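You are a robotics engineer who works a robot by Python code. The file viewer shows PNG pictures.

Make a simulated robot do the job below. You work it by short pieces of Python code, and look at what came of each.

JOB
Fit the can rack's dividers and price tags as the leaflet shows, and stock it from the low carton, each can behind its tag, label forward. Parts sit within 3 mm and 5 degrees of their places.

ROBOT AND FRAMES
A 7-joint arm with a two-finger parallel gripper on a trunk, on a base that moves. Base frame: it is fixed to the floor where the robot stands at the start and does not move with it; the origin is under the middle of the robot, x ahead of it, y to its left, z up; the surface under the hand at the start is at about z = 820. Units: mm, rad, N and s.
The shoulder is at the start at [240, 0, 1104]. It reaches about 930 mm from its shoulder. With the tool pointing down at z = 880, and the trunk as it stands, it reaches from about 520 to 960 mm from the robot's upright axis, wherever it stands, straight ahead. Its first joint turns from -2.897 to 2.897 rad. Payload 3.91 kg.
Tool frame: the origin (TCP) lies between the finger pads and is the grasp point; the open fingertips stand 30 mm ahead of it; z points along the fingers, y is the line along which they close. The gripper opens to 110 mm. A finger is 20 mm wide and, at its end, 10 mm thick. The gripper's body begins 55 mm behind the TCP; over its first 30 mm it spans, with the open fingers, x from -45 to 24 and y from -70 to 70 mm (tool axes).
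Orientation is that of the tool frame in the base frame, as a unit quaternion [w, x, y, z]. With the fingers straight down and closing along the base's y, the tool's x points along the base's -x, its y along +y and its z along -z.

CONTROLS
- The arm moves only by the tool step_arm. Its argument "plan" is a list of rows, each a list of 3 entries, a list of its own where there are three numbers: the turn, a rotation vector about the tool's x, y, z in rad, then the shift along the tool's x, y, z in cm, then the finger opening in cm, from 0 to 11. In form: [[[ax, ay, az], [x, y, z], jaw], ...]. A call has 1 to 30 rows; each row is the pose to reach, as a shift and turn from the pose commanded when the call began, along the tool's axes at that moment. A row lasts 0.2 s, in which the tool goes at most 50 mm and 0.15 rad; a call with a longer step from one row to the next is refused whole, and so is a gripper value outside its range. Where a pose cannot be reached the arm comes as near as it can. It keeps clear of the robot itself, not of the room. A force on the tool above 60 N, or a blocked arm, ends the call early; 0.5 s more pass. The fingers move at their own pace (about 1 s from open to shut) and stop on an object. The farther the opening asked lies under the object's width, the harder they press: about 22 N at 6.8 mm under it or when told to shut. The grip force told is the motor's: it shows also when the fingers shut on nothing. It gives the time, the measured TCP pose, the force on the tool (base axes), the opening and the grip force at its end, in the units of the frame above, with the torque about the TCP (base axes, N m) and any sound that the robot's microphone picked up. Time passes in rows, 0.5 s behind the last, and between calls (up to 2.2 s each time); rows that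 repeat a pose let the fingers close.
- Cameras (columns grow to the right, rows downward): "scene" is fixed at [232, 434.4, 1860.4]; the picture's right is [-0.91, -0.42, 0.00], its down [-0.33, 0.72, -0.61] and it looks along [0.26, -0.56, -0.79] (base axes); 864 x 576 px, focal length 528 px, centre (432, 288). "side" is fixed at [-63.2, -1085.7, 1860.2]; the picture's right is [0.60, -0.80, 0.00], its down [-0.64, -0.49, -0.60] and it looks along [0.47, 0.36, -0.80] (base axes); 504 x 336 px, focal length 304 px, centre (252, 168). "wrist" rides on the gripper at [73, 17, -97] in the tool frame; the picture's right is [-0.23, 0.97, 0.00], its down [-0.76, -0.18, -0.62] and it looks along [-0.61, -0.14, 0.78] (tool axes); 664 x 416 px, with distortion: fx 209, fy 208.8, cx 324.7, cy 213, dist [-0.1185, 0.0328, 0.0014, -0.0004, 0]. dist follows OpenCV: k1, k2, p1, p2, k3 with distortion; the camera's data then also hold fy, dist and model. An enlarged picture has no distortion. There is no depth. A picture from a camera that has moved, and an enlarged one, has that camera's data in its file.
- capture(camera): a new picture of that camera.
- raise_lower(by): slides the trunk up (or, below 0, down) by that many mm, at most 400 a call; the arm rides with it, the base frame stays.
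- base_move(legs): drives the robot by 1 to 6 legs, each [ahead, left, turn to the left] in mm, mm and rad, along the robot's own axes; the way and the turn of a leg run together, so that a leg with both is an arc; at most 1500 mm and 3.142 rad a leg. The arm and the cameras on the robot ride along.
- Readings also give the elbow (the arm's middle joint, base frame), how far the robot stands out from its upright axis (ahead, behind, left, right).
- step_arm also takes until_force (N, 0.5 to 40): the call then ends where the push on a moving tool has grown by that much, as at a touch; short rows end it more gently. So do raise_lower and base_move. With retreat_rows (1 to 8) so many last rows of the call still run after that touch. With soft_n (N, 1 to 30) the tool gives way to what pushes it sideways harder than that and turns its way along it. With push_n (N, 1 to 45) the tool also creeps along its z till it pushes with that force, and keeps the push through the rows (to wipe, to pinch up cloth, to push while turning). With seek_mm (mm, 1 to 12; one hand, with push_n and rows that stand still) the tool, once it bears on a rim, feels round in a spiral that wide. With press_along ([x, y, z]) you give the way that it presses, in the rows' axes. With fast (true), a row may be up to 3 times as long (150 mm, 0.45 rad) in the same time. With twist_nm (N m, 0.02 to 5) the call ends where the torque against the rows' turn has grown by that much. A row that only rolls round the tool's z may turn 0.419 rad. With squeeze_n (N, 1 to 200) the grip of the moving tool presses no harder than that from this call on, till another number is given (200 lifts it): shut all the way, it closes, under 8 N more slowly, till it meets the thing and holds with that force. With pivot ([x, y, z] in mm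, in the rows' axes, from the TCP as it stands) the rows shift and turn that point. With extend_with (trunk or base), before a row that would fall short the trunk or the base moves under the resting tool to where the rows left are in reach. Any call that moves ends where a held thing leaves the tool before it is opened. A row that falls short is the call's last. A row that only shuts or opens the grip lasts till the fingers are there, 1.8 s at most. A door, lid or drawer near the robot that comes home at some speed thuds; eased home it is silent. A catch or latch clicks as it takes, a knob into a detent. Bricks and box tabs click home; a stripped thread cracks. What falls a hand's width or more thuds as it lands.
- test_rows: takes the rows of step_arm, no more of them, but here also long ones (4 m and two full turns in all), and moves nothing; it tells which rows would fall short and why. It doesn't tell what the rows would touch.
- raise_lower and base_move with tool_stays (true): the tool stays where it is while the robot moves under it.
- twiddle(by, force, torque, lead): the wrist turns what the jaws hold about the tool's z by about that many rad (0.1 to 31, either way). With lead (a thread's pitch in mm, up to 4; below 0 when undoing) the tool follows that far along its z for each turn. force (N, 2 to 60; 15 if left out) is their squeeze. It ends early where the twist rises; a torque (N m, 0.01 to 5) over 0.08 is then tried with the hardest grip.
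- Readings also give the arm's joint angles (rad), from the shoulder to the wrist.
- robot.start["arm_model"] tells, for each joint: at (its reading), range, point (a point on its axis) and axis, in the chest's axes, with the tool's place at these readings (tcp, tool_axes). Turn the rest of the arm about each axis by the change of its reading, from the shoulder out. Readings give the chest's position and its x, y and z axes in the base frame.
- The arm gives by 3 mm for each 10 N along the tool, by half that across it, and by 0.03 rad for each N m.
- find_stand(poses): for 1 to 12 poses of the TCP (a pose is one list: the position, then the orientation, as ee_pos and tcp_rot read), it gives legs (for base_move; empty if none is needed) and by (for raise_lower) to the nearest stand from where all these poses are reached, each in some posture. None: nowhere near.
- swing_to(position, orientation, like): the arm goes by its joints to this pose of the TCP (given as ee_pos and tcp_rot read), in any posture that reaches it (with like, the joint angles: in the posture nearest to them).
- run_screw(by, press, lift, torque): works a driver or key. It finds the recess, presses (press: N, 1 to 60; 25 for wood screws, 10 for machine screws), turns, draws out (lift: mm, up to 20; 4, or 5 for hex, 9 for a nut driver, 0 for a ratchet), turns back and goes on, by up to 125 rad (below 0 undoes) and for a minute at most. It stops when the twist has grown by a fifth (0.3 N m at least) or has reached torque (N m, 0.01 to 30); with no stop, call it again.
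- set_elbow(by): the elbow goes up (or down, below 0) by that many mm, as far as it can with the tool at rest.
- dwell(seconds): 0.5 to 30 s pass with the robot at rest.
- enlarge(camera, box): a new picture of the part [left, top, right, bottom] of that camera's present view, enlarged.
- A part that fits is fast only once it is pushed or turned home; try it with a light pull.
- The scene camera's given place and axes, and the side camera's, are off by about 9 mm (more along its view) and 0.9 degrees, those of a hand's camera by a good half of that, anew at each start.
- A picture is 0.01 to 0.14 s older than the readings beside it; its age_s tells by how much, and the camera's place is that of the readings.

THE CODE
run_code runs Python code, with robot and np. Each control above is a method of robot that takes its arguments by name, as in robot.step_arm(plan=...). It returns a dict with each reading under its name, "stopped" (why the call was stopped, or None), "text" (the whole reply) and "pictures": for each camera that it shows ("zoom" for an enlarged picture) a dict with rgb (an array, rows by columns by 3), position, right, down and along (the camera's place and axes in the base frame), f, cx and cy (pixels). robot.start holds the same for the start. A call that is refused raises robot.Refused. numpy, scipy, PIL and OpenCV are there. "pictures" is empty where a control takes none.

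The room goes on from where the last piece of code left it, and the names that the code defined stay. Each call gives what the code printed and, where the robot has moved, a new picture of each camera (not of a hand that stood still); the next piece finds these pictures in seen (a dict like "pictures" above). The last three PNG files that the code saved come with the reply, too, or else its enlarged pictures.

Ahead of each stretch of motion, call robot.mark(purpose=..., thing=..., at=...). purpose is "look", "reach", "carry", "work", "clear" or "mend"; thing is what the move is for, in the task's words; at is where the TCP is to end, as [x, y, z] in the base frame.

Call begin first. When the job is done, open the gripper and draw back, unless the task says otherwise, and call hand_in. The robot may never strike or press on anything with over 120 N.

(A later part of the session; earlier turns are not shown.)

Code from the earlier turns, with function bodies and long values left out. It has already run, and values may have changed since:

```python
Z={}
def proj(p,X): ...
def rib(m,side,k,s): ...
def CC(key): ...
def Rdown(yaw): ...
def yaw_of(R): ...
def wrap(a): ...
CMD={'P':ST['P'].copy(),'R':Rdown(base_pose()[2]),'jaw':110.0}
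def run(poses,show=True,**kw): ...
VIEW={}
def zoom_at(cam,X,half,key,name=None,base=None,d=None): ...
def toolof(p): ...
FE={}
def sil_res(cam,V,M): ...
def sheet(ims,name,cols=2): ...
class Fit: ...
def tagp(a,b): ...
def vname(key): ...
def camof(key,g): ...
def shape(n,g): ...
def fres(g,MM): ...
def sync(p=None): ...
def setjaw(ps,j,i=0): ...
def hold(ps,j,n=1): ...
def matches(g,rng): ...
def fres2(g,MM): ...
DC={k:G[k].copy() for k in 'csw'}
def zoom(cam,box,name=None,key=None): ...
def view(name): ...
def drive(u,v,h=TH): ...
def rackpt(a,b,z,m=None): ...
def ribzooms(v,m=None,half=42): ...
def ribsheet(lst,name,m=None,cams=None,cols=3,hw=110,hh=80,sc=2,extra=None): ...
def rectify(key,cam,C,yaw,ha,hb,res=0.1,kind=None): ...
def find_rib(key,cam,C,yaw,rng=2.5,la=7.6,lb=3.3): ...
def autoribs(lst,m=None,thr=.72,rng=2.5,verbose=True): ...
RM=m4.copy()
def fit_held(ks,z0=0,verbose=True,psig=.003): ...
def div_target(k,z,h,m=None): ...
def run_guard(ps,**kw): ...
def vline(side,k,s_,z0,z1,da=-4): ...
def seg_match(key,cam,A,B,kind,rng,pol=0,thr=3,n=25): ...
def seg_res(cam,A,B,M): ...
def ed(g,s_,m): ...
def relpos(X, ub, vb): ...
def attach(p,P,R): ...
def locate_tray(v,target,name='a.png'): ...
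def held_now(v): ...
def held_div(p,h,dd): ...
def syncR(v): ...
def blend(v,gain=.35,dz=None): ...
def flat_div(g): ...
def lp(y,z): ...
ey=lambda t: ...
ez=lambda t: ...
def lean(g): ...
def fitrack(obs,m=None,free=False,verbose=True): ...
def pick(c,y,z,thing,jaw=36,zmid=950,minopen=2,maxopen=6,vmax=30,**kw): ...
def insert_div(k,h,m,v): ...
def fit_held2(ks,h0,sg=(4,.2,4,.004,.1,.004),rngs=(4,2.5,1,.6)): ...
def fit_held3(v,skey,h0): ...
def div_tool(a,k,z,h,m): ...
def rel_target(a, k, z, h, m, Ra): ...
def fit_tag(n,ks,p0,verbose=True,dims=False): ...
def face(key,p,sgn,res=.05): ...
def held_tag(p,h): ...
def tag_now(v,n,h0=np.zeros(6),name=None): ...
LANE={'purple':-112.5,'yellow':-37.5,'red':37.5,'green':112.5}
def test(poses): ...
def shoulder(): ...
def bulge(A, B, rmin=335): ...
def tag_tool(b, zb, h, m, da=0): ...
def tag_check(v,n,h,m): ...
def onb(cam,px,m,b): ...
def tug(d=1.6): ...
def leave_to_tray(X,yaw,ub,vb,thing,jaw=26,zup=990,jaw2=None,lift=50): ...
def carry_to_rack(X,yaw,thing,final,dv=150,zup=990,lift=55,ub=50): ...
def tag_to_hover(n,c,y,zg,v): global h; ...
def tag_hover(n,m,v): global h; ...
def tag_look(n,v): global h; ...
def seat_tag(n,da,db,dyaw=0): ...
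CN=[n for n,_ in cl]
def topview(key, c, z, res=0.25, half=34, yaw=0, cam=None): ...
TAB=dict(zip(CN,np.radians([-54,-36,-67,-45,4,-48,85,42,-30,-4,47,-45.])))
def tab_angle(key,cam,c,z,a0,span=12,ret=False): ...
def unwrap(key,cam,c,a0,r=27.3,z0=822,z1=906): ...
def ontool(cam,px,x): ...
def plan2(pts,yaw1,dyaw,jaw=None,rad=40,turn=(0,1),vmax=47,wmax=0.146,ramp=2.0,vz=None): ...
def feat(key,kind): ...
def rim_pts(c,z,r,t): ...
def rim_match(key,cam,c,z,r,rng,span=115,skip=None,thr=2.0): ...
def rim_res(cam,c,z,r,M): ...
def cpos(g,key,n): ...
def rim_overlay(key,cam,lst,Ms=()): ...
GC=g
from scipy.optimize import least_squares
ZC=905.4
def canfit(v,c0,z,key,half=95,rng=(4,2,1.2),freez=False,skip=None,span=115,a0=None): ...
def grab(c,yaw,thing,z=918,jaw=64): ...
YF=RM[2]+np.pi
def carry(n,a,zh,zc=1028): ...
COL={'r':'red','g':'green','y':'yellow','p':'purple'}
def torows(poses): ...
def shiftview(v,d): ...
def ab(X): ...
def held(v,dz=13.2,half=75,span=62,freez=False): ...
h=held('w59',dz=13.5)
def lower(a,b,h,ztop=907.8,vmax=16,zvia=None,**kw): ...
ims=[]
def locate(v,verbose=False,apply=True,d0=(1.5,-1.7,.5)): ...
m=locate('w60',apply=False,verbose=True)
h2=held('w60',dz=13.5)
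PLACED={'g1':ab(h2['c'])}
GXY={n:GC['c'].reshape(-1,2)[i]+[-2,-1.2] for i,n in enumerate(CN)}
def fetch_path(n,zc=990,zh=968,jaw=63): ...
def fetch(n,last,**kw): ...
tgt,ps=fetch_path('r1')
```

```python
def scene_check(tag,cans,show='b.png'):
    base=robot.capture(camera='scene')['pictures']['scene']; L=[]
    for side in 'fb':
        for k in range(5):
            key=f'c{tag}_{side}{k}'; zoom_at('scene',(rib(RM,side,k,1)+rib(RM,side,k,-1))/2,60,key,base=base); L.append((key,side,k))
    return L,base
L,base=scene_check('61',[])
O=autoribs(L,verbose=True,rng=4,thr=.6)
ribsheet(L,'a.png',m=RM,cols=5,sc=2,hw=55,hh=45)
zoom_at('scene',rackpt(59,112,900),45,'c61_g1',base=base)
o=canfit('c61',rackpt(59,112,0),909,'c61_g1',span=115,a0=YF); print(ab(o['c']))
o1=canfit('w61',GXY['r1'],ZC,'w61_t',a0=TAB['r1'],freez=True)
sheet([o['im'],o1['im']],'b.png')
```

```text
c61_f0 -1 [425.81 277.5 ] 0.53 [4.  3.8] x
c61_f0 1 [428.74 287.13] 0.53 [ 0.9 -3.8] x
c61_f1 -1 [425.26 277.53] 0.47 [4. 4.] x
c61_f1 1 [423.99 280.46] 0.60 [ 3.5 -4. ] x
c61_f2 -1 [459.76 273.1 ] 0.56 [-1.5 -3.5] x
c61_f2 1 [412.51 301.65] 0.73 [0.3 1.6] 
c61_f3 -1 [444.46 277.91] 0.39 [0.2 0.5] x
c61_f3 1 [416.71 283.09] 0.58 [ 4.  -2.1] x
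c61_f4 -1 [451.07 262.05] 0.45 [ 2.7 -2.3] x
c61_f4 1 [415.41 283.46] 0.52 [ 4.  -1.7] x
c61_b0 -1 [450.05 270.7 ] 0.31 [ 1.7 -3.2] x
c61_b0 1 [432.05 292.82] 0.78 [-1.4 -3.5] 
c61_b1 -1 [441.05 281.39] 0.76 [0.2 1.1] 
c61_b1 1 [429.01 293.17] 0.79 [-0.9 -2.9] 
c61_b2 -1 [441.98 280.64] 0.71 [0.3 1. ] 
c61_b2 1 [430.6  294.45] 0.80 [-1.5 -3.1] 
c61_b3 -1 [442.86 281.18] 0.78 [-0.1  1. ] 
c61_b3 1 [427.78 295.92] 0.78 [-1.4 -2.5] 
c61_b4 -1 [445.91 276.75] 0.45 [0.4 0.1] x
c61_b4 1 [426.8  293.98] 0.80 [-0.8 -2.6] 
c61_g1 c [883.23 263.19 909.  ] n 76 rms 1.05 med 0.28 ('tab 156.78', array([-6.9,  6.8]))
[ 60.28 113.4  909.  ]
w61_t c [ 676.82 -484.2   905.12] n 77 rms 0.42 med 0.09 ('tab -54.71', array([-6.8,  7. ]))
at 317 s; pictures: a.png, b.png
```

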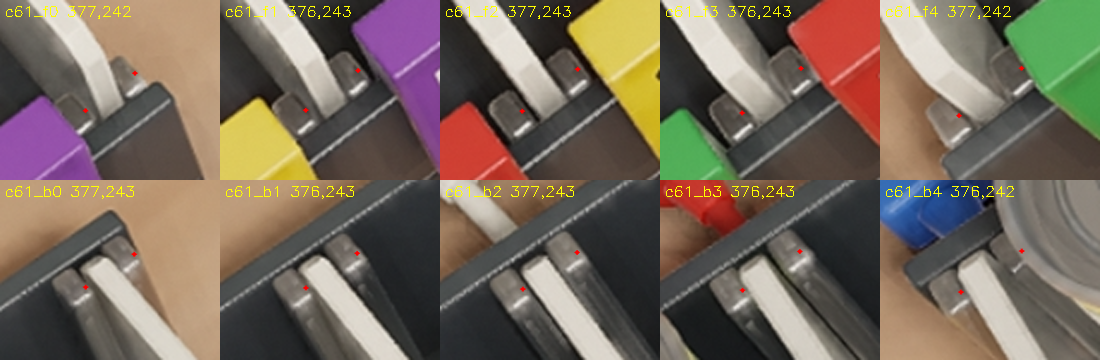

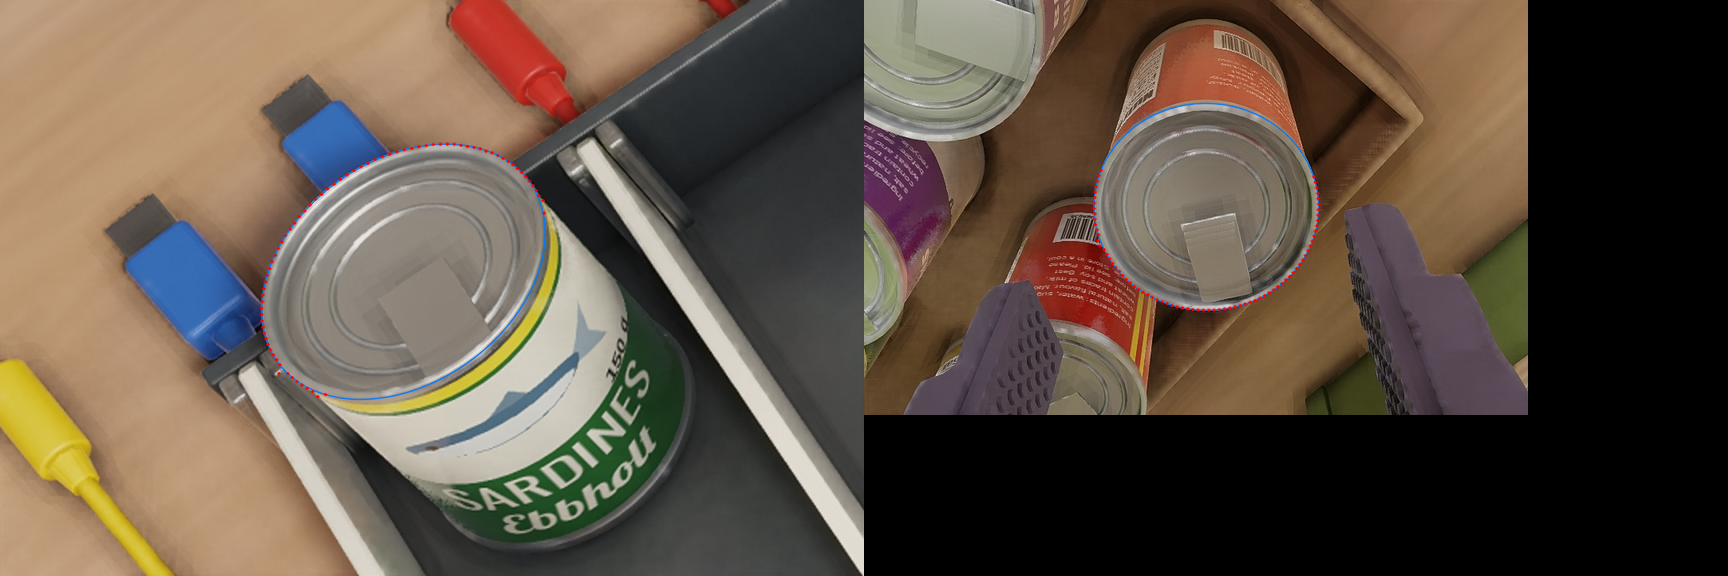

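```python
VN=[61]
def nv():
    VN[0]+=1; v='w%d'%VN[0]; view(v); return v
def aimcan(n,v):
    o=canfit(v,GXY[n],ZC,v+'_t',a0=TAB[n],freez=True); z=np.clip(o['c'][2],ZC-2.5,ZC+2.5)
    dzm=(VIEW[v]['Pc'][2]+VIEW[v]['P'][2])/2-VIEW[v]['cP'][2]; z=.6*z+.4*(ZC-dzm)
    o=canfit(v,o['c'][:2],z,v+'_t',a0=o['tab'],rng=(1.5,1.)); o['ok']=o['n']>45 and o['med']<.4 and np.linalg.norm(o['c'][:2]-GXY[n])<6 and abs(wrap(o['tab']-TAB[n]))<.08
    return o
def carry(n,a,zh,zc=1028,db=0):
    tgt=rackpt(a,LANE[COL[n[0]]]+db,zh); zc=max(zc,zh); A=np.array([*CMD['P'][:2],zc]); B=np.array([*tgt[:2],zc])
    dy=(YF-yaw_of(CMD['R']))%(2*np.pi)
    pts=[A]+bulge(A,B)+[B]+([tgt] if zc-zh>1 else [])
    L=np.sum(np.linalg.norm(np.diff(np.array([CMD['P']]+pts),axis=0),axis=1))
    rad=[38]+[120]*(len(pts)-3)+[60] if zc-zh>1 else [38]+[120]*(len(pts)-2)
    return tgt,plan2(pts,YF,dy,rad=rad,turn=(92/L,1-5/L),wmax=.148)
def take(n,v,o,a,zh,**kw):
    blend(v,gain=.5,dz=0)
    if not grab(o['c'],o['tab'],COL[n[0]]+' can',z=o['c'][2]+12.8,jaw=63): print('GRIP?'); return None
    v2=nv(); h=held(v2,dz=13.2); HELD[n]=h
    if np.abs(h['tool'][:2]).max()>4 or abs(h['dtab'])>.06: print('HELD?'); return None
    tgt,ps=carry(n,a,zh,**kw); print('rows',len(ps))
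    if len(ps)>30 or not test(ps): return None
    robot.mark(purpose='carry',thing=COL[n[0]]+' can',at=rackpt(a,LANE[COL[n[0]]],922).tolist())
    r=run(hold(ps,40,1) if len(ps)<30 else ps)
    if r['stopped']: return None
    v3=nv(); m=locate(v3,apply=False); h=held(v3,dz=13.2); h['v']=v3; HELD[n]=h
    zoom_at('scene',h['c']-[0,0,35],45,'c_lab'); sheet([h['im'],Z['c_lab']['rgb']],'b.png'); ribsheet(VIEW[v3]['L'],'a.png',m=m,cols=5,sc=1)
    return h
HELD={}
o=aimcan('r1','w61'); print(o['ok'])
if o['ok']: h=take('r1','w61',o,59,975)
```

```text
w61_t c [ 676.82 -484.2   905.12] n 77 rms 0.42 med 0.09 ('tab -54.71', array([-6.8,  7. ]))
w61_t c [ 676.93 -484.45  904.7 ] n 77 rms 0.37 med 0.11 ('tab -54.73', array([-6.8,  7.1]))
True
t 319.5 P [ 676.1 -484.2  918.5] uv [ 785.78 -272.24  918.5 ] yaw -54.41 tilt [-0.15  0.21] F [0.1, -0.8, 0.2] T [0.0, -0.01, -0.01] open 52.6 grip 21.2 stop None 
   q [-0.328, 1.609, 1.574, 1.808, 1.531, 1.56, 2.323] elbow [ 716.44   82.27 1126.2 ] base [122.7, -34.0, -0.286] chest [255.0, -75.8, 1113.1] {}
   meas-cmd [-0.83  0.25  1.  ] [0.21 0.15 0.32]
w62 cam-cmd [-2.23 -0.35 -0.63] [0.09 0.27 0.16] meas-cmd [-0.83  0.25  1.  ]
w62_hh c [ 676.79 -485.56  904.29] n 42 rms 0.27 med 0.18 ('tab -54.66', array([-6.8,  7.3]))
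  in tool [-0.88 -0.72 13.2 ] dtab -0.09 in rack [ 163.66 -656.38  904.29]
rows 29
every row is in reach
t 325.9 P [849.6 195.  975.9] uv [759.23 428.27 975.9 ] yaw 157.16 tilt [ 0. -0.] F [0.7, 0.8, -2.0] T [0.03, 0.01, -0.01] open 52.6 grip 22.4 stop None 
   q [-1.56, 1.754, 1.595, 1.449, 1.386, 1.569, 0.225] elbow [ 404.35  350.68 1173.1 ] base [122.7, -34.0, -0.286] chest [254.4, -76.8, 1109.5] {}
   meas-cmd [-2.72  1.14  0.9 ] [-0.    0.    0.22]
w63 cam-cmd [-1.94  1.36 -0.27] [ 0.09 -0.04 -0.03] meas-cmd [-2.72  1.14  0.9 ]
w63 n 10 good 7 med px 1.00 rack yaw -23.13 hand [850.71 193.89 975.63] -cmd [-1.61  0.03  0.63] -meas [ 0.72 -1.22  0.32]
w63_hh c [850.01 194.79 962.43] n 41 rms 0.48 med 0.15 ('tab 156.68', array([-6.7,  6.8]))
  in tool [-1.   -0.53 13.2 ] dtab -0.23 in rack [ 56.51  37.45 962.43]
at 326 s; pictures: scene, wrist, side, b.png, a.png
```

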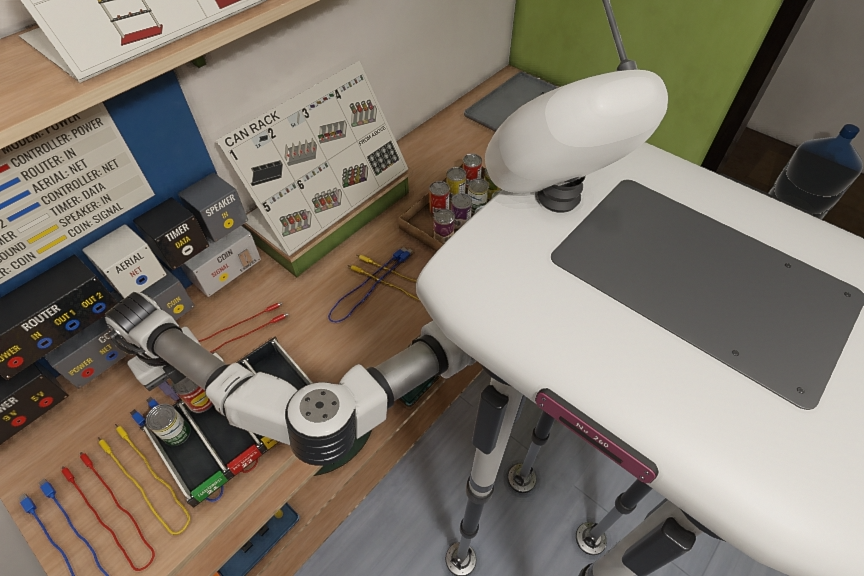

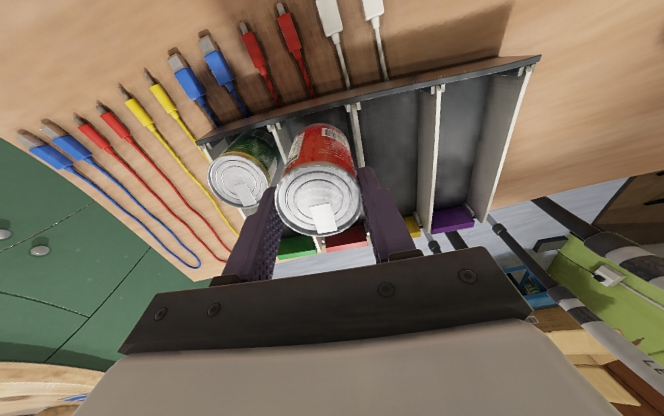

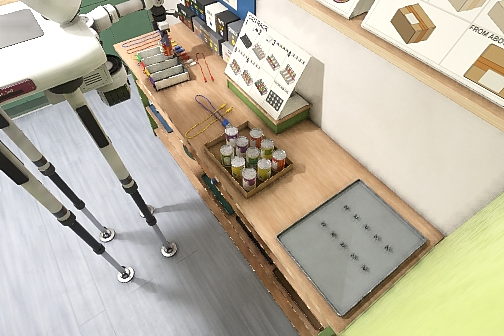

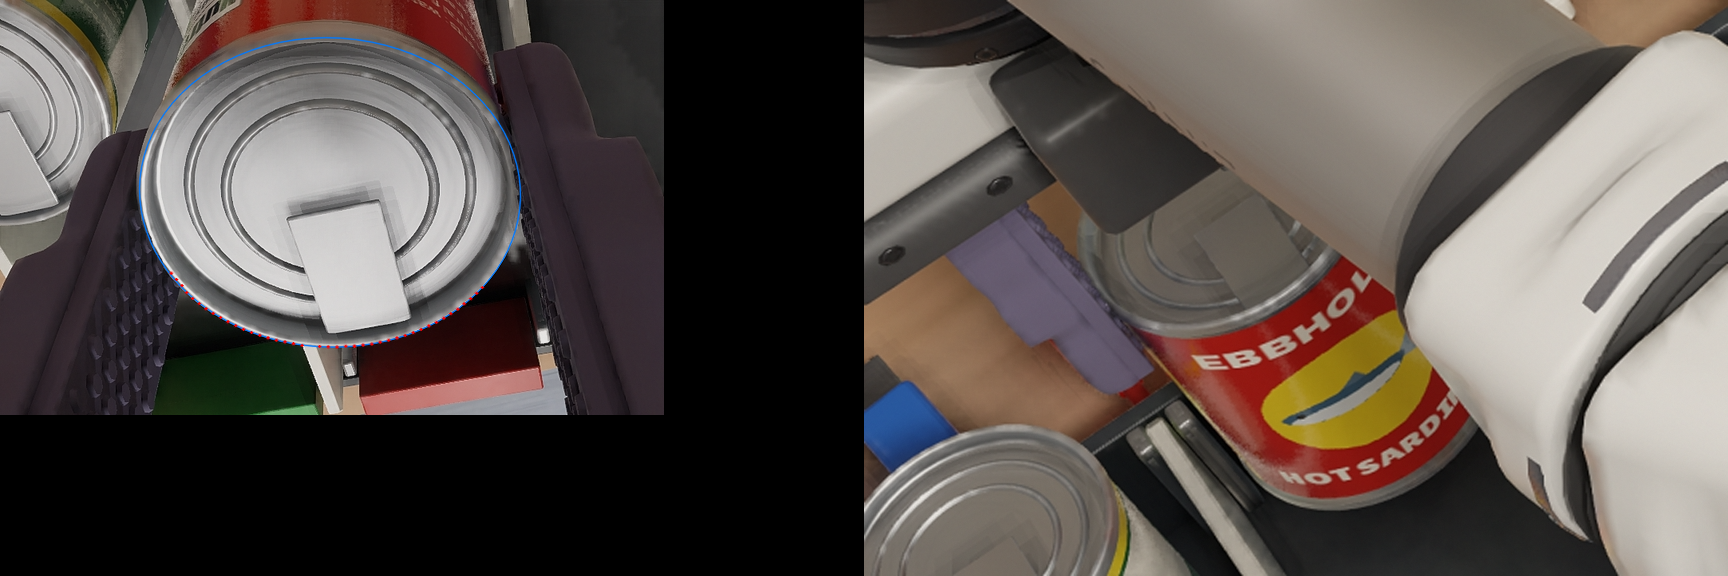

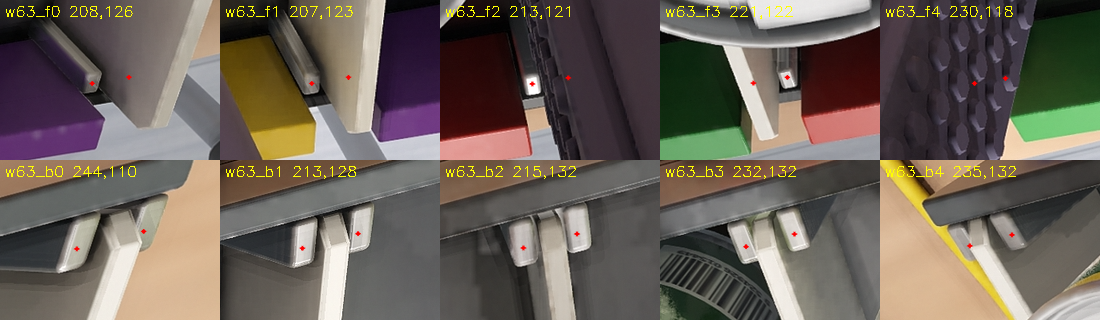

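```python
def put(n,a,h,ztop=908.4,tol=1.8,**kw):
    v=h['v']; CMD['P']=VIEW[v]['cP'].copy(); blend(v,gain=.5,dz=0); b=LANE[COL[n[0]]]
    r=lower(a,b,h,ztop=ztop,**kw)
    if r['stopped']: return False
    v2=nv(); d0=VIEW[v]['cP']-(VIEW[v]['Pc']+VIEW[v]['P'])/2; locate(v2,apply=False,d0=d0); h2=held(v2,dz=13.2); PLACED[n]=ab(h2['c'])
    e=PLACED[n][:2]-[a,b]; print('error',e,'tab %.2f'%np.degrees(wrap(h2['tab']-YF)),'Fz',r['force'][2])
    return np.abs(e).max()<tol and r['force'][2]>-1.2 and PLACED[n][2]<912.5 and abs(wrap(h2['tab']-YF))<.035
def onward(nxt,last):
    if not fetch(nxt,last): return None
    v=nv(); o=aimcan(nxt,v); o['v']=v; print('aim ok',o['ok'])
    zoom_at('scene',rackpt(0,0,880),105,'c_all'); sheet([o['im'],Z['c_all']['rgb']],'b.png'); return o
ok=put('r1',59.6,h); print(ok)
if ok: o=onward('y3b','r1')
```

```text
t 327.5 P [851.6 194.  921.8] uv [761.43 427.88 921.8 ] yaw 157.04 tilt [ 0.11 -0.02] F [1.2, -0.3, 1.2] T [0.01, -0.07, 0.0] open 52.6 grip 22.1 stop None 
   q [-1.553, 1.688, 1.656, 1.463, 1.445, 1.496, 0.211] elbow [ 411.82  359.26 1147.9 ] base [122.8, -34.0, -0.286] chest [254.3, -76.8, 1109.5] {}
   meas-cmd [-1.99  1.25  0.2 ] [-0.02 -0.11 -0.12]
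w64 cam-cmd [-1.24  1.05 -0.91] [ 0.03 -0.12 -0.15] meas-cmd [-1.99  1.25  0.2 ]
w64 n 7 good 5 med px 1.61 rack yaw -23.05 hand [853.35 192.27 922.17] -cmd [-0.24 -0.47  0.57] -meas [ 1.37 -1.62  0.93]
w64_hh c [852.74 193.11 908.97] n 42 rms 0.58 med 0.15 ('tab 156.70', array([-6.7,  6.8]))
  in tool [-0.91 -0.51 13.2 ] dtab -0.32 in rack [ 59.68  36.97 908.97]
error [ 0.08 -0.53] tab -0.24 Fz 1.2
True
rows 22
every row is in reach
opened 63.4 [0.5, 0.0, 0.1]
t 333.1 P [ 488.  -591.4  969.6] uv [ 635.87 -428.45  969.6 ] yaw 47.18 tilt [-0.16 -0.2 ] F [-0.3, -0.1, 0.4] T [0.02, 0.01, 0.0] open 63.4 grip 0.1 stop None 
   q [0.112, 1.836, 1.625, 1.772, 1.318, 1.463, 0.168] elbow [ 707.97  -72.93 1199.3 ] base [122.8, -33.9, -0.286] chest [254.5, -76.6, 1109.6] {}
   meas-cmd [-0.96 -0.11  1.6 ] [-0.2   0.16  0.19]
w65 cam-cmd [-0.02 -0.07  0.35] [-0.2   0.19  0.09] meas-cmd [-0.96 -0.11  1.6 ]
w65_t c [ 490.67 -590.19  904.66] n 77 rms 0.28 med 0.08 ('tab 46.63', array([-6.9,  6.9]))
w65_t c [ 490.73 -590.16  904.57] n 77 rms 0.29 med 0.09 ('tab 46.60', array([-6.9,  6.9]))
aim ok True
at 333 s; pictures: scene, wrist, side, b.png
```

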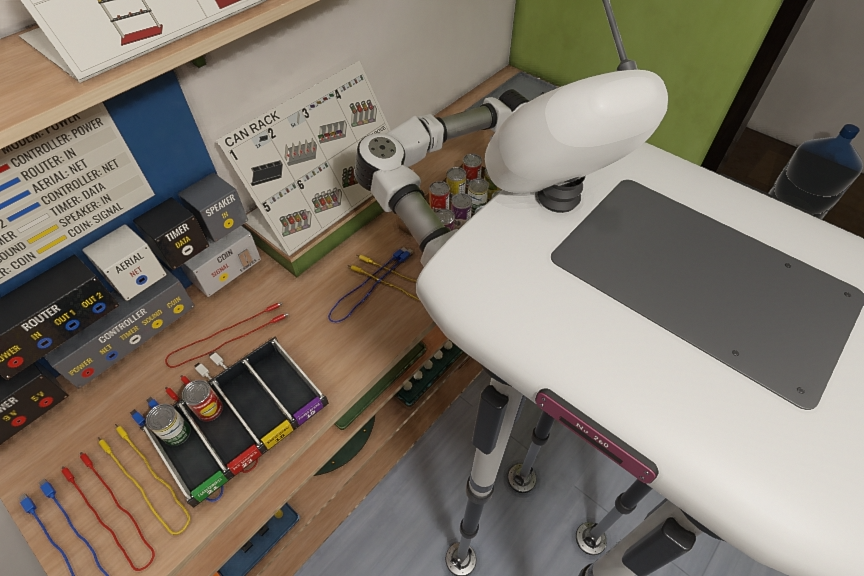

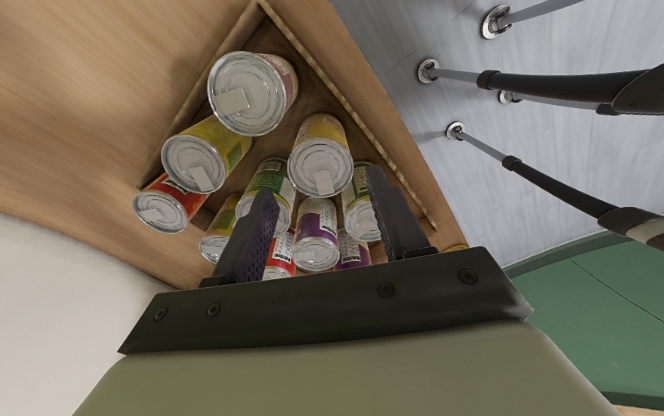

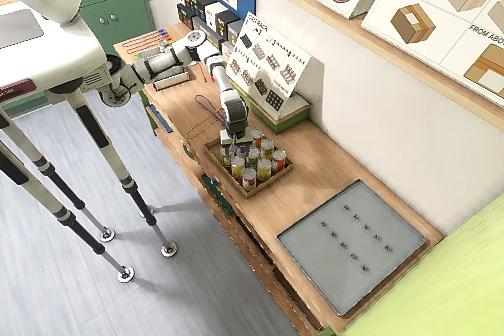

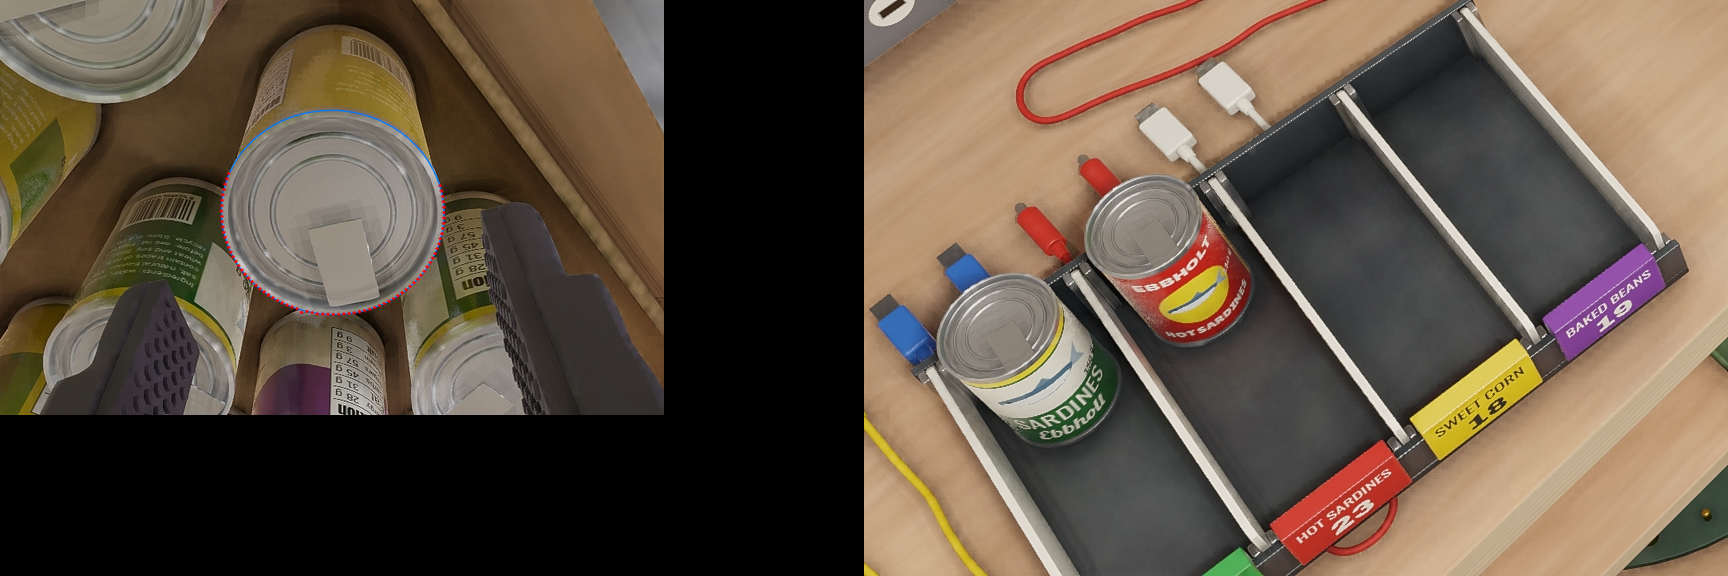

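```python
h=take('y3b',o['v'],o,61,975)
```

```text
t 335.1 P [ 489.7 -589.7  919.2] uv [ 637.02 -426.33  919.2 ] yaw 46.67 tilt [ 0.26 -0.01] F [0.4, -1.0, -0.4] T [-0.01, -0.05, 0.01] open 52.3 grip 21.7 stop None 
   q [0.12, 1.777, 1.703, 1.789, 1.398, 1.4, 0.157] elbow [ 710.37  -75.76 1180.4 ] base [122.8, -34.0, -0.286] chest [254.4, -76.8, 1109.6] {}
   meas-cmd [-1.03  0.46  1.83] [-0.01 -0.26  0.07]
w66 cam-cmd [-0.42 -0.14  1.92] [-0.1  -0.24  0.01] meas-cmd [-1.03  0.46  1.83]
w66_hh c [ 491.48 -589.96  904.17] n 41 rms 0.14 med 0.09 ('tab 46.43', array([-6.9,  7. ]))
  in tool [-0.64 -0.35 13.2 ] dtab -0.18 in rack [  34.06 -825.03  904.17]
rows 22
every row is in reach
t 339.9 P [824.4 124.6 977.7] uv [755.06 353.61 977.7 ] yaw 156.57 tilt [-0.11  0.02] F [-0.1, 0.7, -2.7] T [0.03, -0.06, 0.01] open 52.3 grip 22.2 stop None 
   q [-1.592, 1.698, 1.503, 1.689, 1.436, 1.623, 0.01] elbow [ 392.45  359.88 1158.7 ] base [122.7, -34.0, -0.286] chest [255.0, -76.1, 1111.0] {}
   meas-cmd [-0.38  0.53  2.7 ] [ 0.02  0.11 -0.37]
w67 cam-cmd [-0.89  1.14  2.14] [ 0.08  0.08 -0.42] meas-cmd [-0.38  0.53  2.7 ]
w67 n 9 good 6 med px 0.64 rack yaw -23.17 hand [825.08 123.17 977.44] -cmd [ 0.3  -0.91  2.44] -meas [ 0.94 -1.74  0.02]
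w67_hh c [824.62 123.72 964.24] n 41 rms 0.09 med 0.08 ('tab 156.48', array([-6.7,  6.9]))
  in tool [-0.62 -0.31 13.2 ] dtab -0.03 in rack [ 60.99 -37.89 964.24]
at 340 s; pictures: scene, wrist, side, b.png, a.png
```

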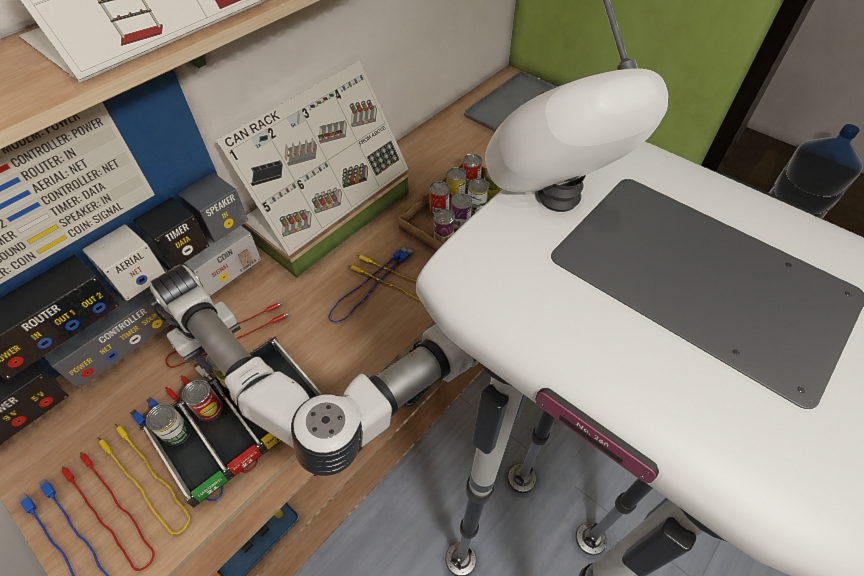

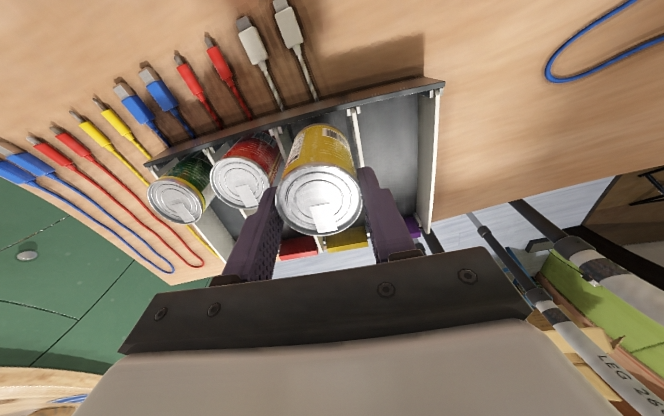

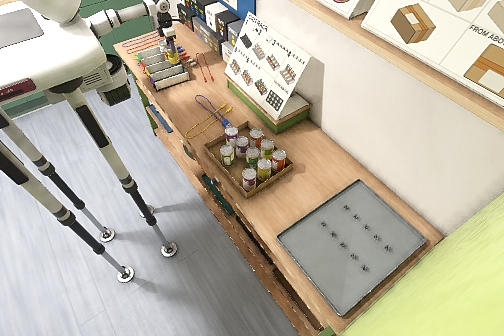

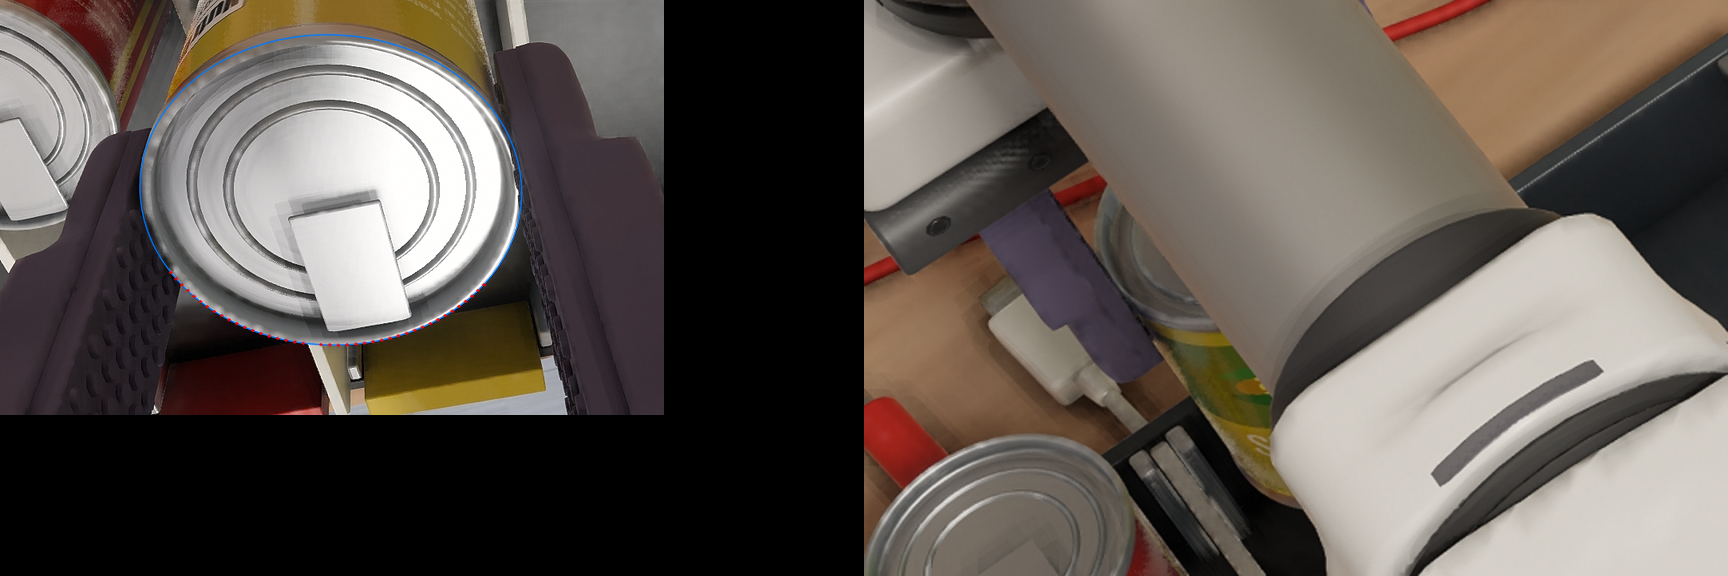

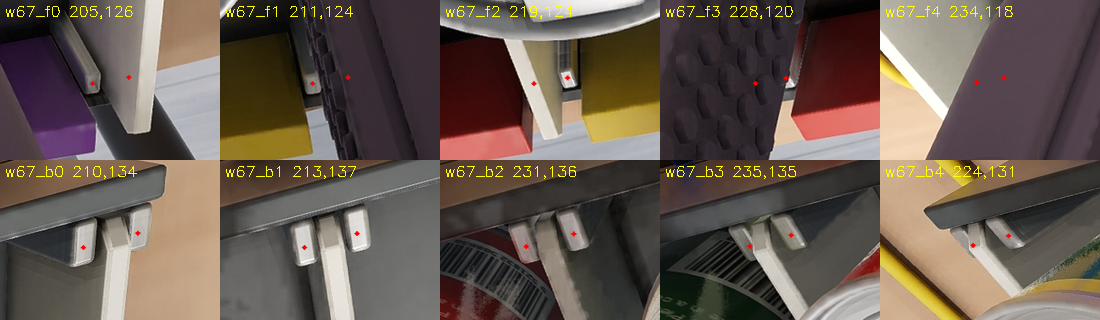

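```python
ok=put('y3b',59.5,h); print(ok)
if ok: o=onward('p1','y3b')
```

```text
t 341.6 P [823.4 125.9 922.6] uv [753.73 354.57 922.6 ] yaw 157.16 tilt [-0.09  0.14] F [-0.7, -1.2, 3.1] T [0.09, 0.04, 0.04] open 52.3 grip 22.0 stop None 
   q [-1.595, 1.627, 1.573, 1.709, 1.517, 1.564, -0.005] elbow [ 391.98  360.06 1127.6 ] base [122.7, -34.0, -0.286] chest [254.7, -75.5, 1110.0] {}
   meas-cmd [-0.45  1.77  1.  ] [0.14 0.09 0.19]
w68 cam-cmd [0.49 1.92 1.63] [ 0.21 -0.03  0.11] meas-cmd [-0.45  1.77  1.  ]
w68 n 6 good 4 med px 1.53 rack yaw -23.12 hand [824.31 124.13 923.09] -cmd [0.46 0.   1.49] -meas [ 0.44 -1.84  0.17]
w68_hh c [823.92 124.78 909.89] n 42 rms 0.10 med 0.08 ('tab 157.03', array([-6.7,  7. ]))
  in tool [-0.6 -0.4 13.2] dtab -0.05 in rack [ 59.93 -37.18 909.89]
error [0.43 0.32] tab 0.09 Fz 3.1
True
rows 21
every row is in reach
opened 63.3 [0.3, 0.5, 0.8]
t 347.5 P [ 603.9 -466.   966.3] uv [ 711.38 -275.29  966.3 ] yaw 4.59 tilt [-0.11 -0.  ] F [0.0, 0.1, 0.5] T [0.0, 0.01, 0.0] open 63.3 grip 0.1 stop None 
   q [-0.344, 1.688, 1.478, 2.014, 1.424, 1.602, 1.096] elbow [ 715.63   84.64 1153.9 ] base [122.7, -34.0, -0.286] chest [254.8, -76.2, 1109.9] {}
   meas-cmd [ 2.93 -0.81 -1.7 ] [-0.    0.11  0.42]
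w69 cam-cmd [ 1.87  0.07 -1.59] [-0.18  0.1   0.33] meas-cmd [ 2.93 -0.81 -1.7 ]
w69_t c [ 600.13 -464.91  906.72] n 77 rms 0.12 med 0.07 ('tab 3.35', array([-6.9,  7. ]))
w69_t c [ 600.06 -464.89  906.85] n 77 rms 0.13 med 0.10 ('tab 3.34', array([-6.9,  7. ]))
aim ok True
at 348 s; pictures: scene, wrist, side, b.png
```

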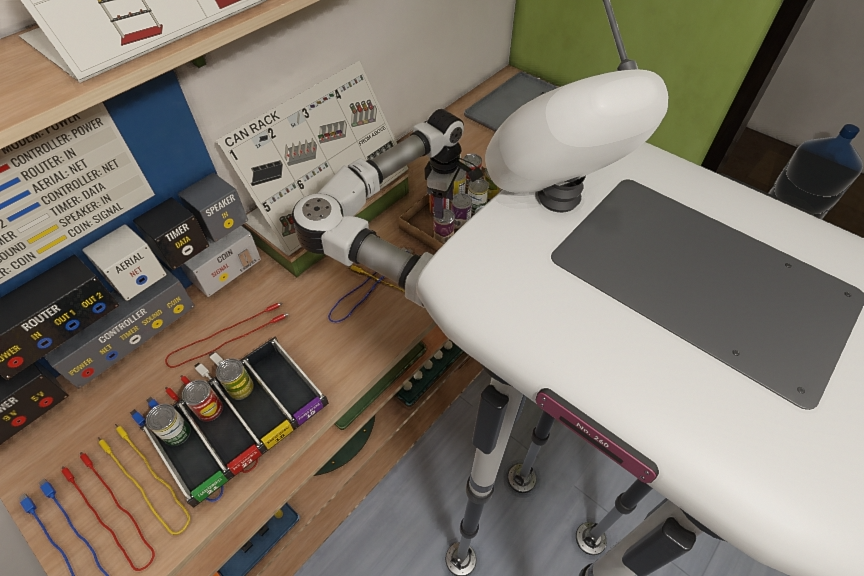

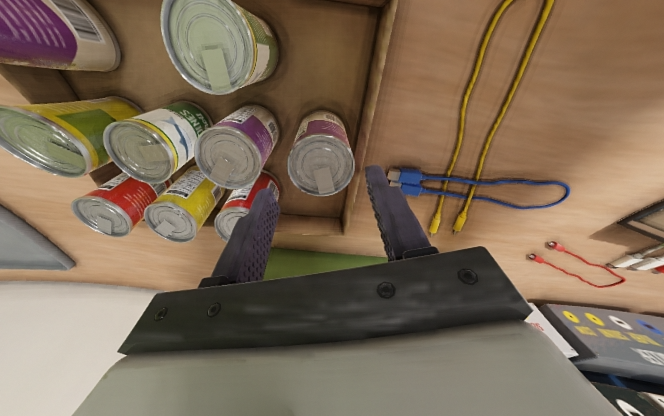

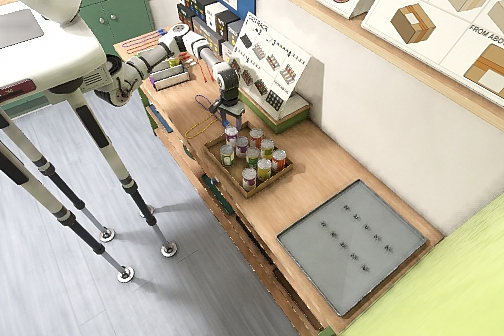

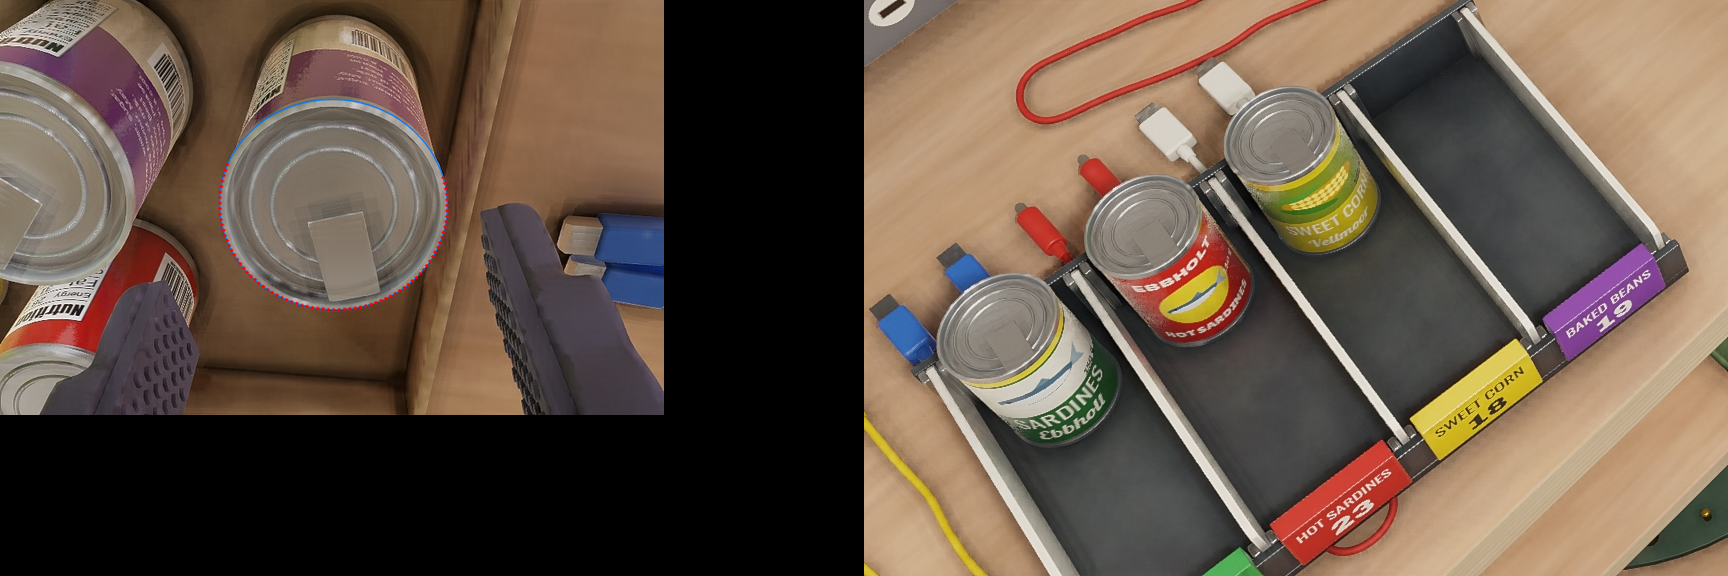

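```python
h=take('p1',o['v'],o,60,977)
```

```text
t 349.6 P [ 601.2 -463.8  920.2] uv [ 708.17 -273.95  920.2 ] yaw 3.67 tilt [0.23 0.12] F [-0.1, -0.5, -0.1] T [-0.01, -0.05, 0.01] open 52.4 grip 21.9 stop None 
   q [-0.342, 1.635, 1.574, 2.035, 1.518, 1.543, 1.1] elbow [ 716.7    83.49 1132.9 ] base [122.8, -34.0, -0.286] chest [254.7, -76.2, 1109.9] {}
   meas-cmd [1.14 1.09 0.55] [ 0.12 -0.23  0.33]
w70 cam-cmd [ 1.54  1.27 -0.17] [ 0.03 -0.3   0.11] meas-cmd [1.14 1.09 0.55]
w70_hh c [ 600.34 -465.16  906.45] n 41 rms 0.10 med 0.08 ('tab 3.26', array([-6.9,  7. ]))
  in tool [-0.2  -0.28 13.2 ] dtab -0.20 in rack [  85.33 -667.56  906.45]
rows 23
every row is in reach
t 354.7 P [794.5  56.1 976.5] uv [745.85 279.44 976.5 ] yaw 157.16 tilt [0.16 0.2 ] F [0.5, -1.0, -1.1] T [-0.01, 0.0, 0.01] open 52.4 grip 22.6 stop None 
   q [-1.593, 1.717, 1.485, 1.897, 1.408, 1.602, -0.199] elbow [ 393.12  354.45 1162.5 ] base [122.7, -34.0, -0.286] chest [254.1, -76.0, 1109.0] {}
   meas-cmd [ 0.02  0.64 -0.5 ] [ 0.2  -0.16  0.22]
w71 cam-cmd [ 1.83  0.42 -0.59] [ 0.07 -0.23 -0.03] meas-cmd [ 0.02  0.64 -0.5 ]
w71 n 9 good 8 med px 1.18 rack yaw -23.22 hand [795.52  55.04 976.73] -cmd [ 1.04 -0.42 -0.27] -meas [ 0.12 -0.94  0.28]
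w71_hh c [795.75  55.34 963.53] n 42 rms 0.48 med 0.10 ('tab 156.94', array([-6.4,  6.9]))
  in tool [ 0.05 -0.33 13.2 ] dtab 0.02 in rack [  61.21 -112.11  963.53]
at 355 s; pictures: scene, wrist, side, b.png, a.png
```

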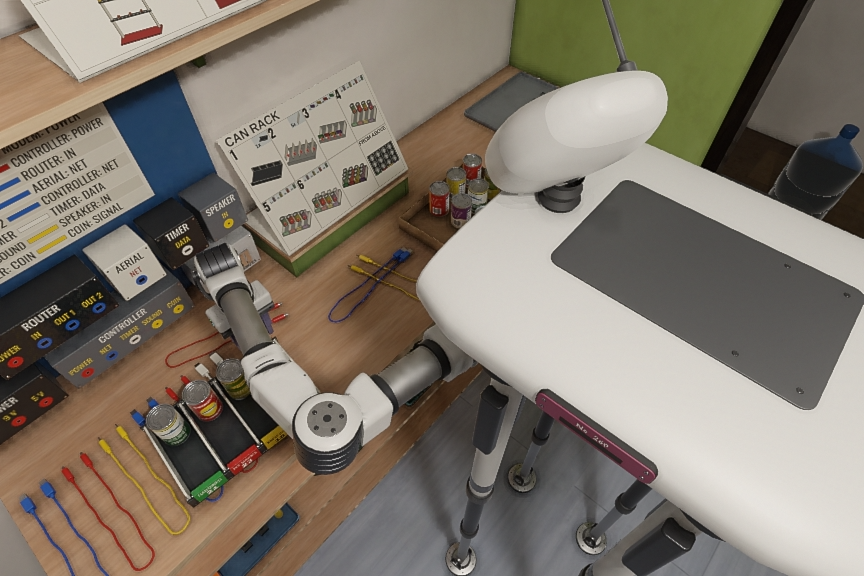

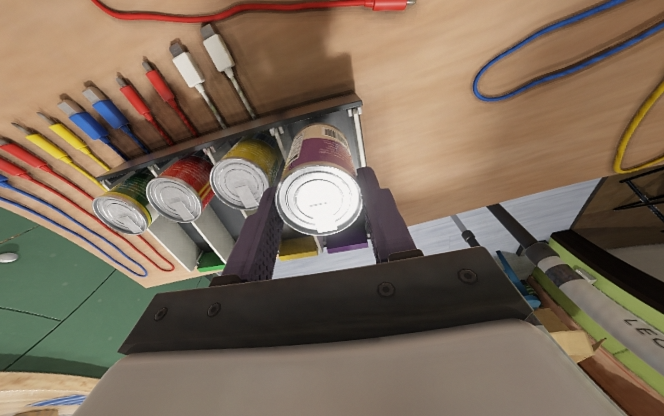

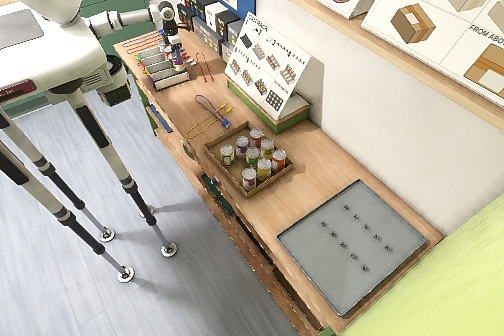

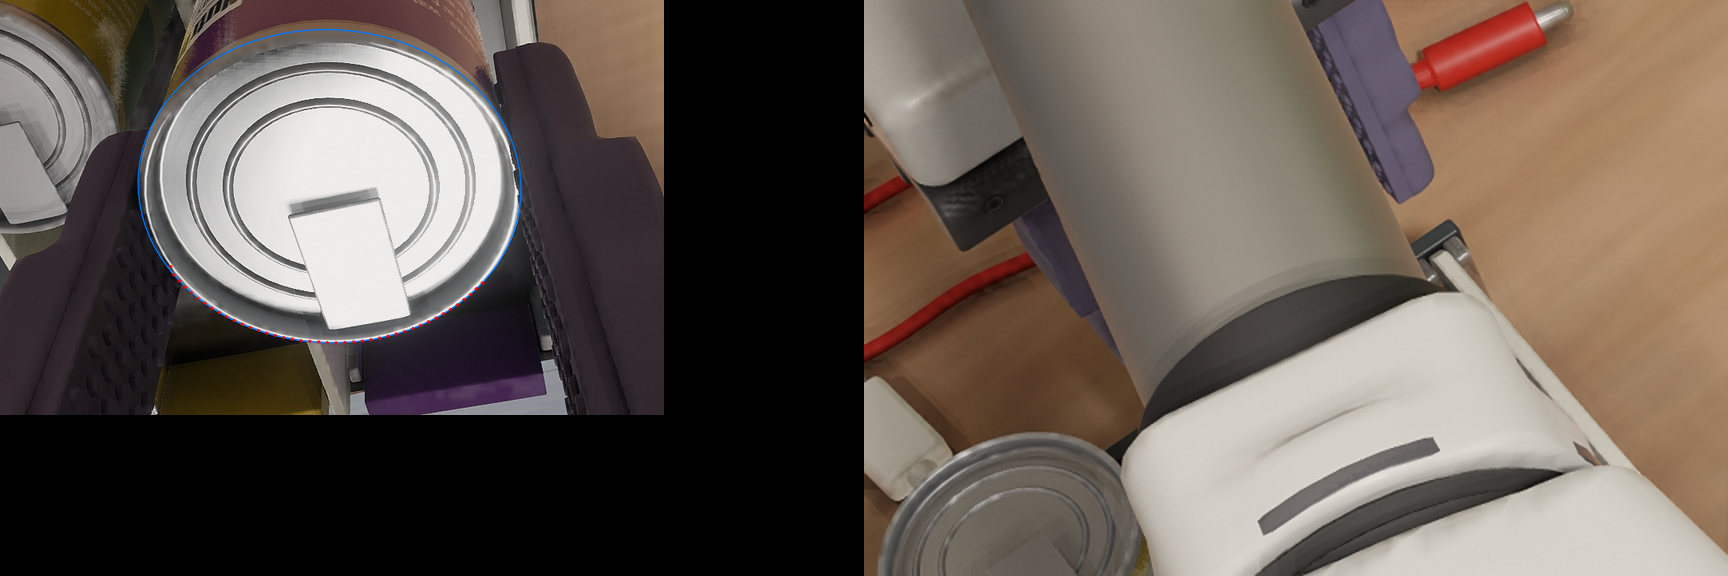

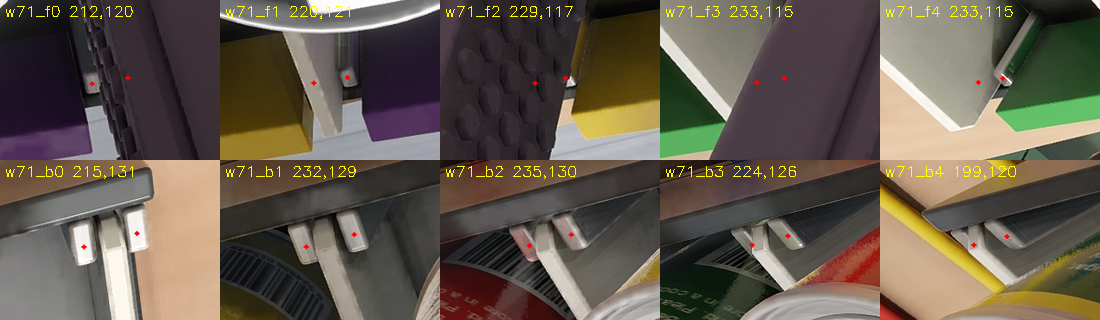

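```python
ok=put('p1',59.5,h); print(ok)
if ok: o=onward('g2','p1')
```

```text
t 356.4 P [794.2  56.5 923.4] uv [745.45 279.74 923.4 ] yaw 157.04 tilt [0.16 0.2 ] F [1.4, 0.5, 3.2] T [0.01, 0.04, -0.02] open 52.4 grip 22.2 stop None 
   q [-1.597, 1.655, 1.58, 1.92, 1.499, 1.532, -0.209] elbow [ 392.68  360.16 1138.7 ] base [122.8, -34.0, -0.286] chest [253.9, -76.0, 1109.1] {}
   meas-cmd [0.35 1.13 1.8 ] [ 0.2  -0.16  0.13]
w72 cam-cmd [-0.46  1.1   2.24] [ 0.14 -0.25 -0.06] meas-cmd [0.35 1.13 1.8 ]
w72 n 5 good 3 med px 1.11 rack yaw -23.21 hand [794.27  55.79 922.78] -cmd [0.43 0.42 1.17] -meas [ 0.48 -0.69 -0.85]
w72_hh c [794.54  56.1  909.57] n 42 rms 0.59 med 0.13 ('tab 156.83', array([-6.6,  6.8]))
  in tool [ 0.08 -0.33 13.2 ] dtab -0.02 in rack [  59.81 -111.89  909.57]
error [0.31 0.61] tab -0.11 Fz 3.2
True
rows 22
every row is in reach
opened 63.3 [-0.2, -0.4, -0.1]
t 362.8 P [ 508.6 -517.7  970.1] uv [ 634.69 -351.93  970.1 ] yaw -5.96 tilt [0.12 0.11] F [-0.2, 0.0, -0.2] T [0.0, 0.0, -0.02] open 63.3 grip 0.0 stop None 
   q [-0.094, 1.726, 1.496, 2.004, 1.4, 1.576, 1.042] elbow [ 721.27    1.51 1166.4 ] base [122.8, -33.9, -0.286] chest [254.1, -75.8, 1108.5] {}
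   meas-cmd [0.4  0.71 2.1 ] [ 0.11 -0.12  0.17]
w73 cam-cmd [1.12 0.67 0.34] [ 0.01 -0.12  0.12] meas-cmd [0.4  0.71 2.1 ]
w73_t c [ 508.45 -518.8   904.82] n 74 rms 0.63 med 0.11 ('tab -6.64', array([-6.9,  7. ]))
w73_t c [ 508.57 -518.86  904.56] n 77 rms 0.75 med 0.14 ('tab -6.65', array([-6.9,  7. ]))
aim ok True
at 363 s; pictures: scene, wrist, side, b.png
```

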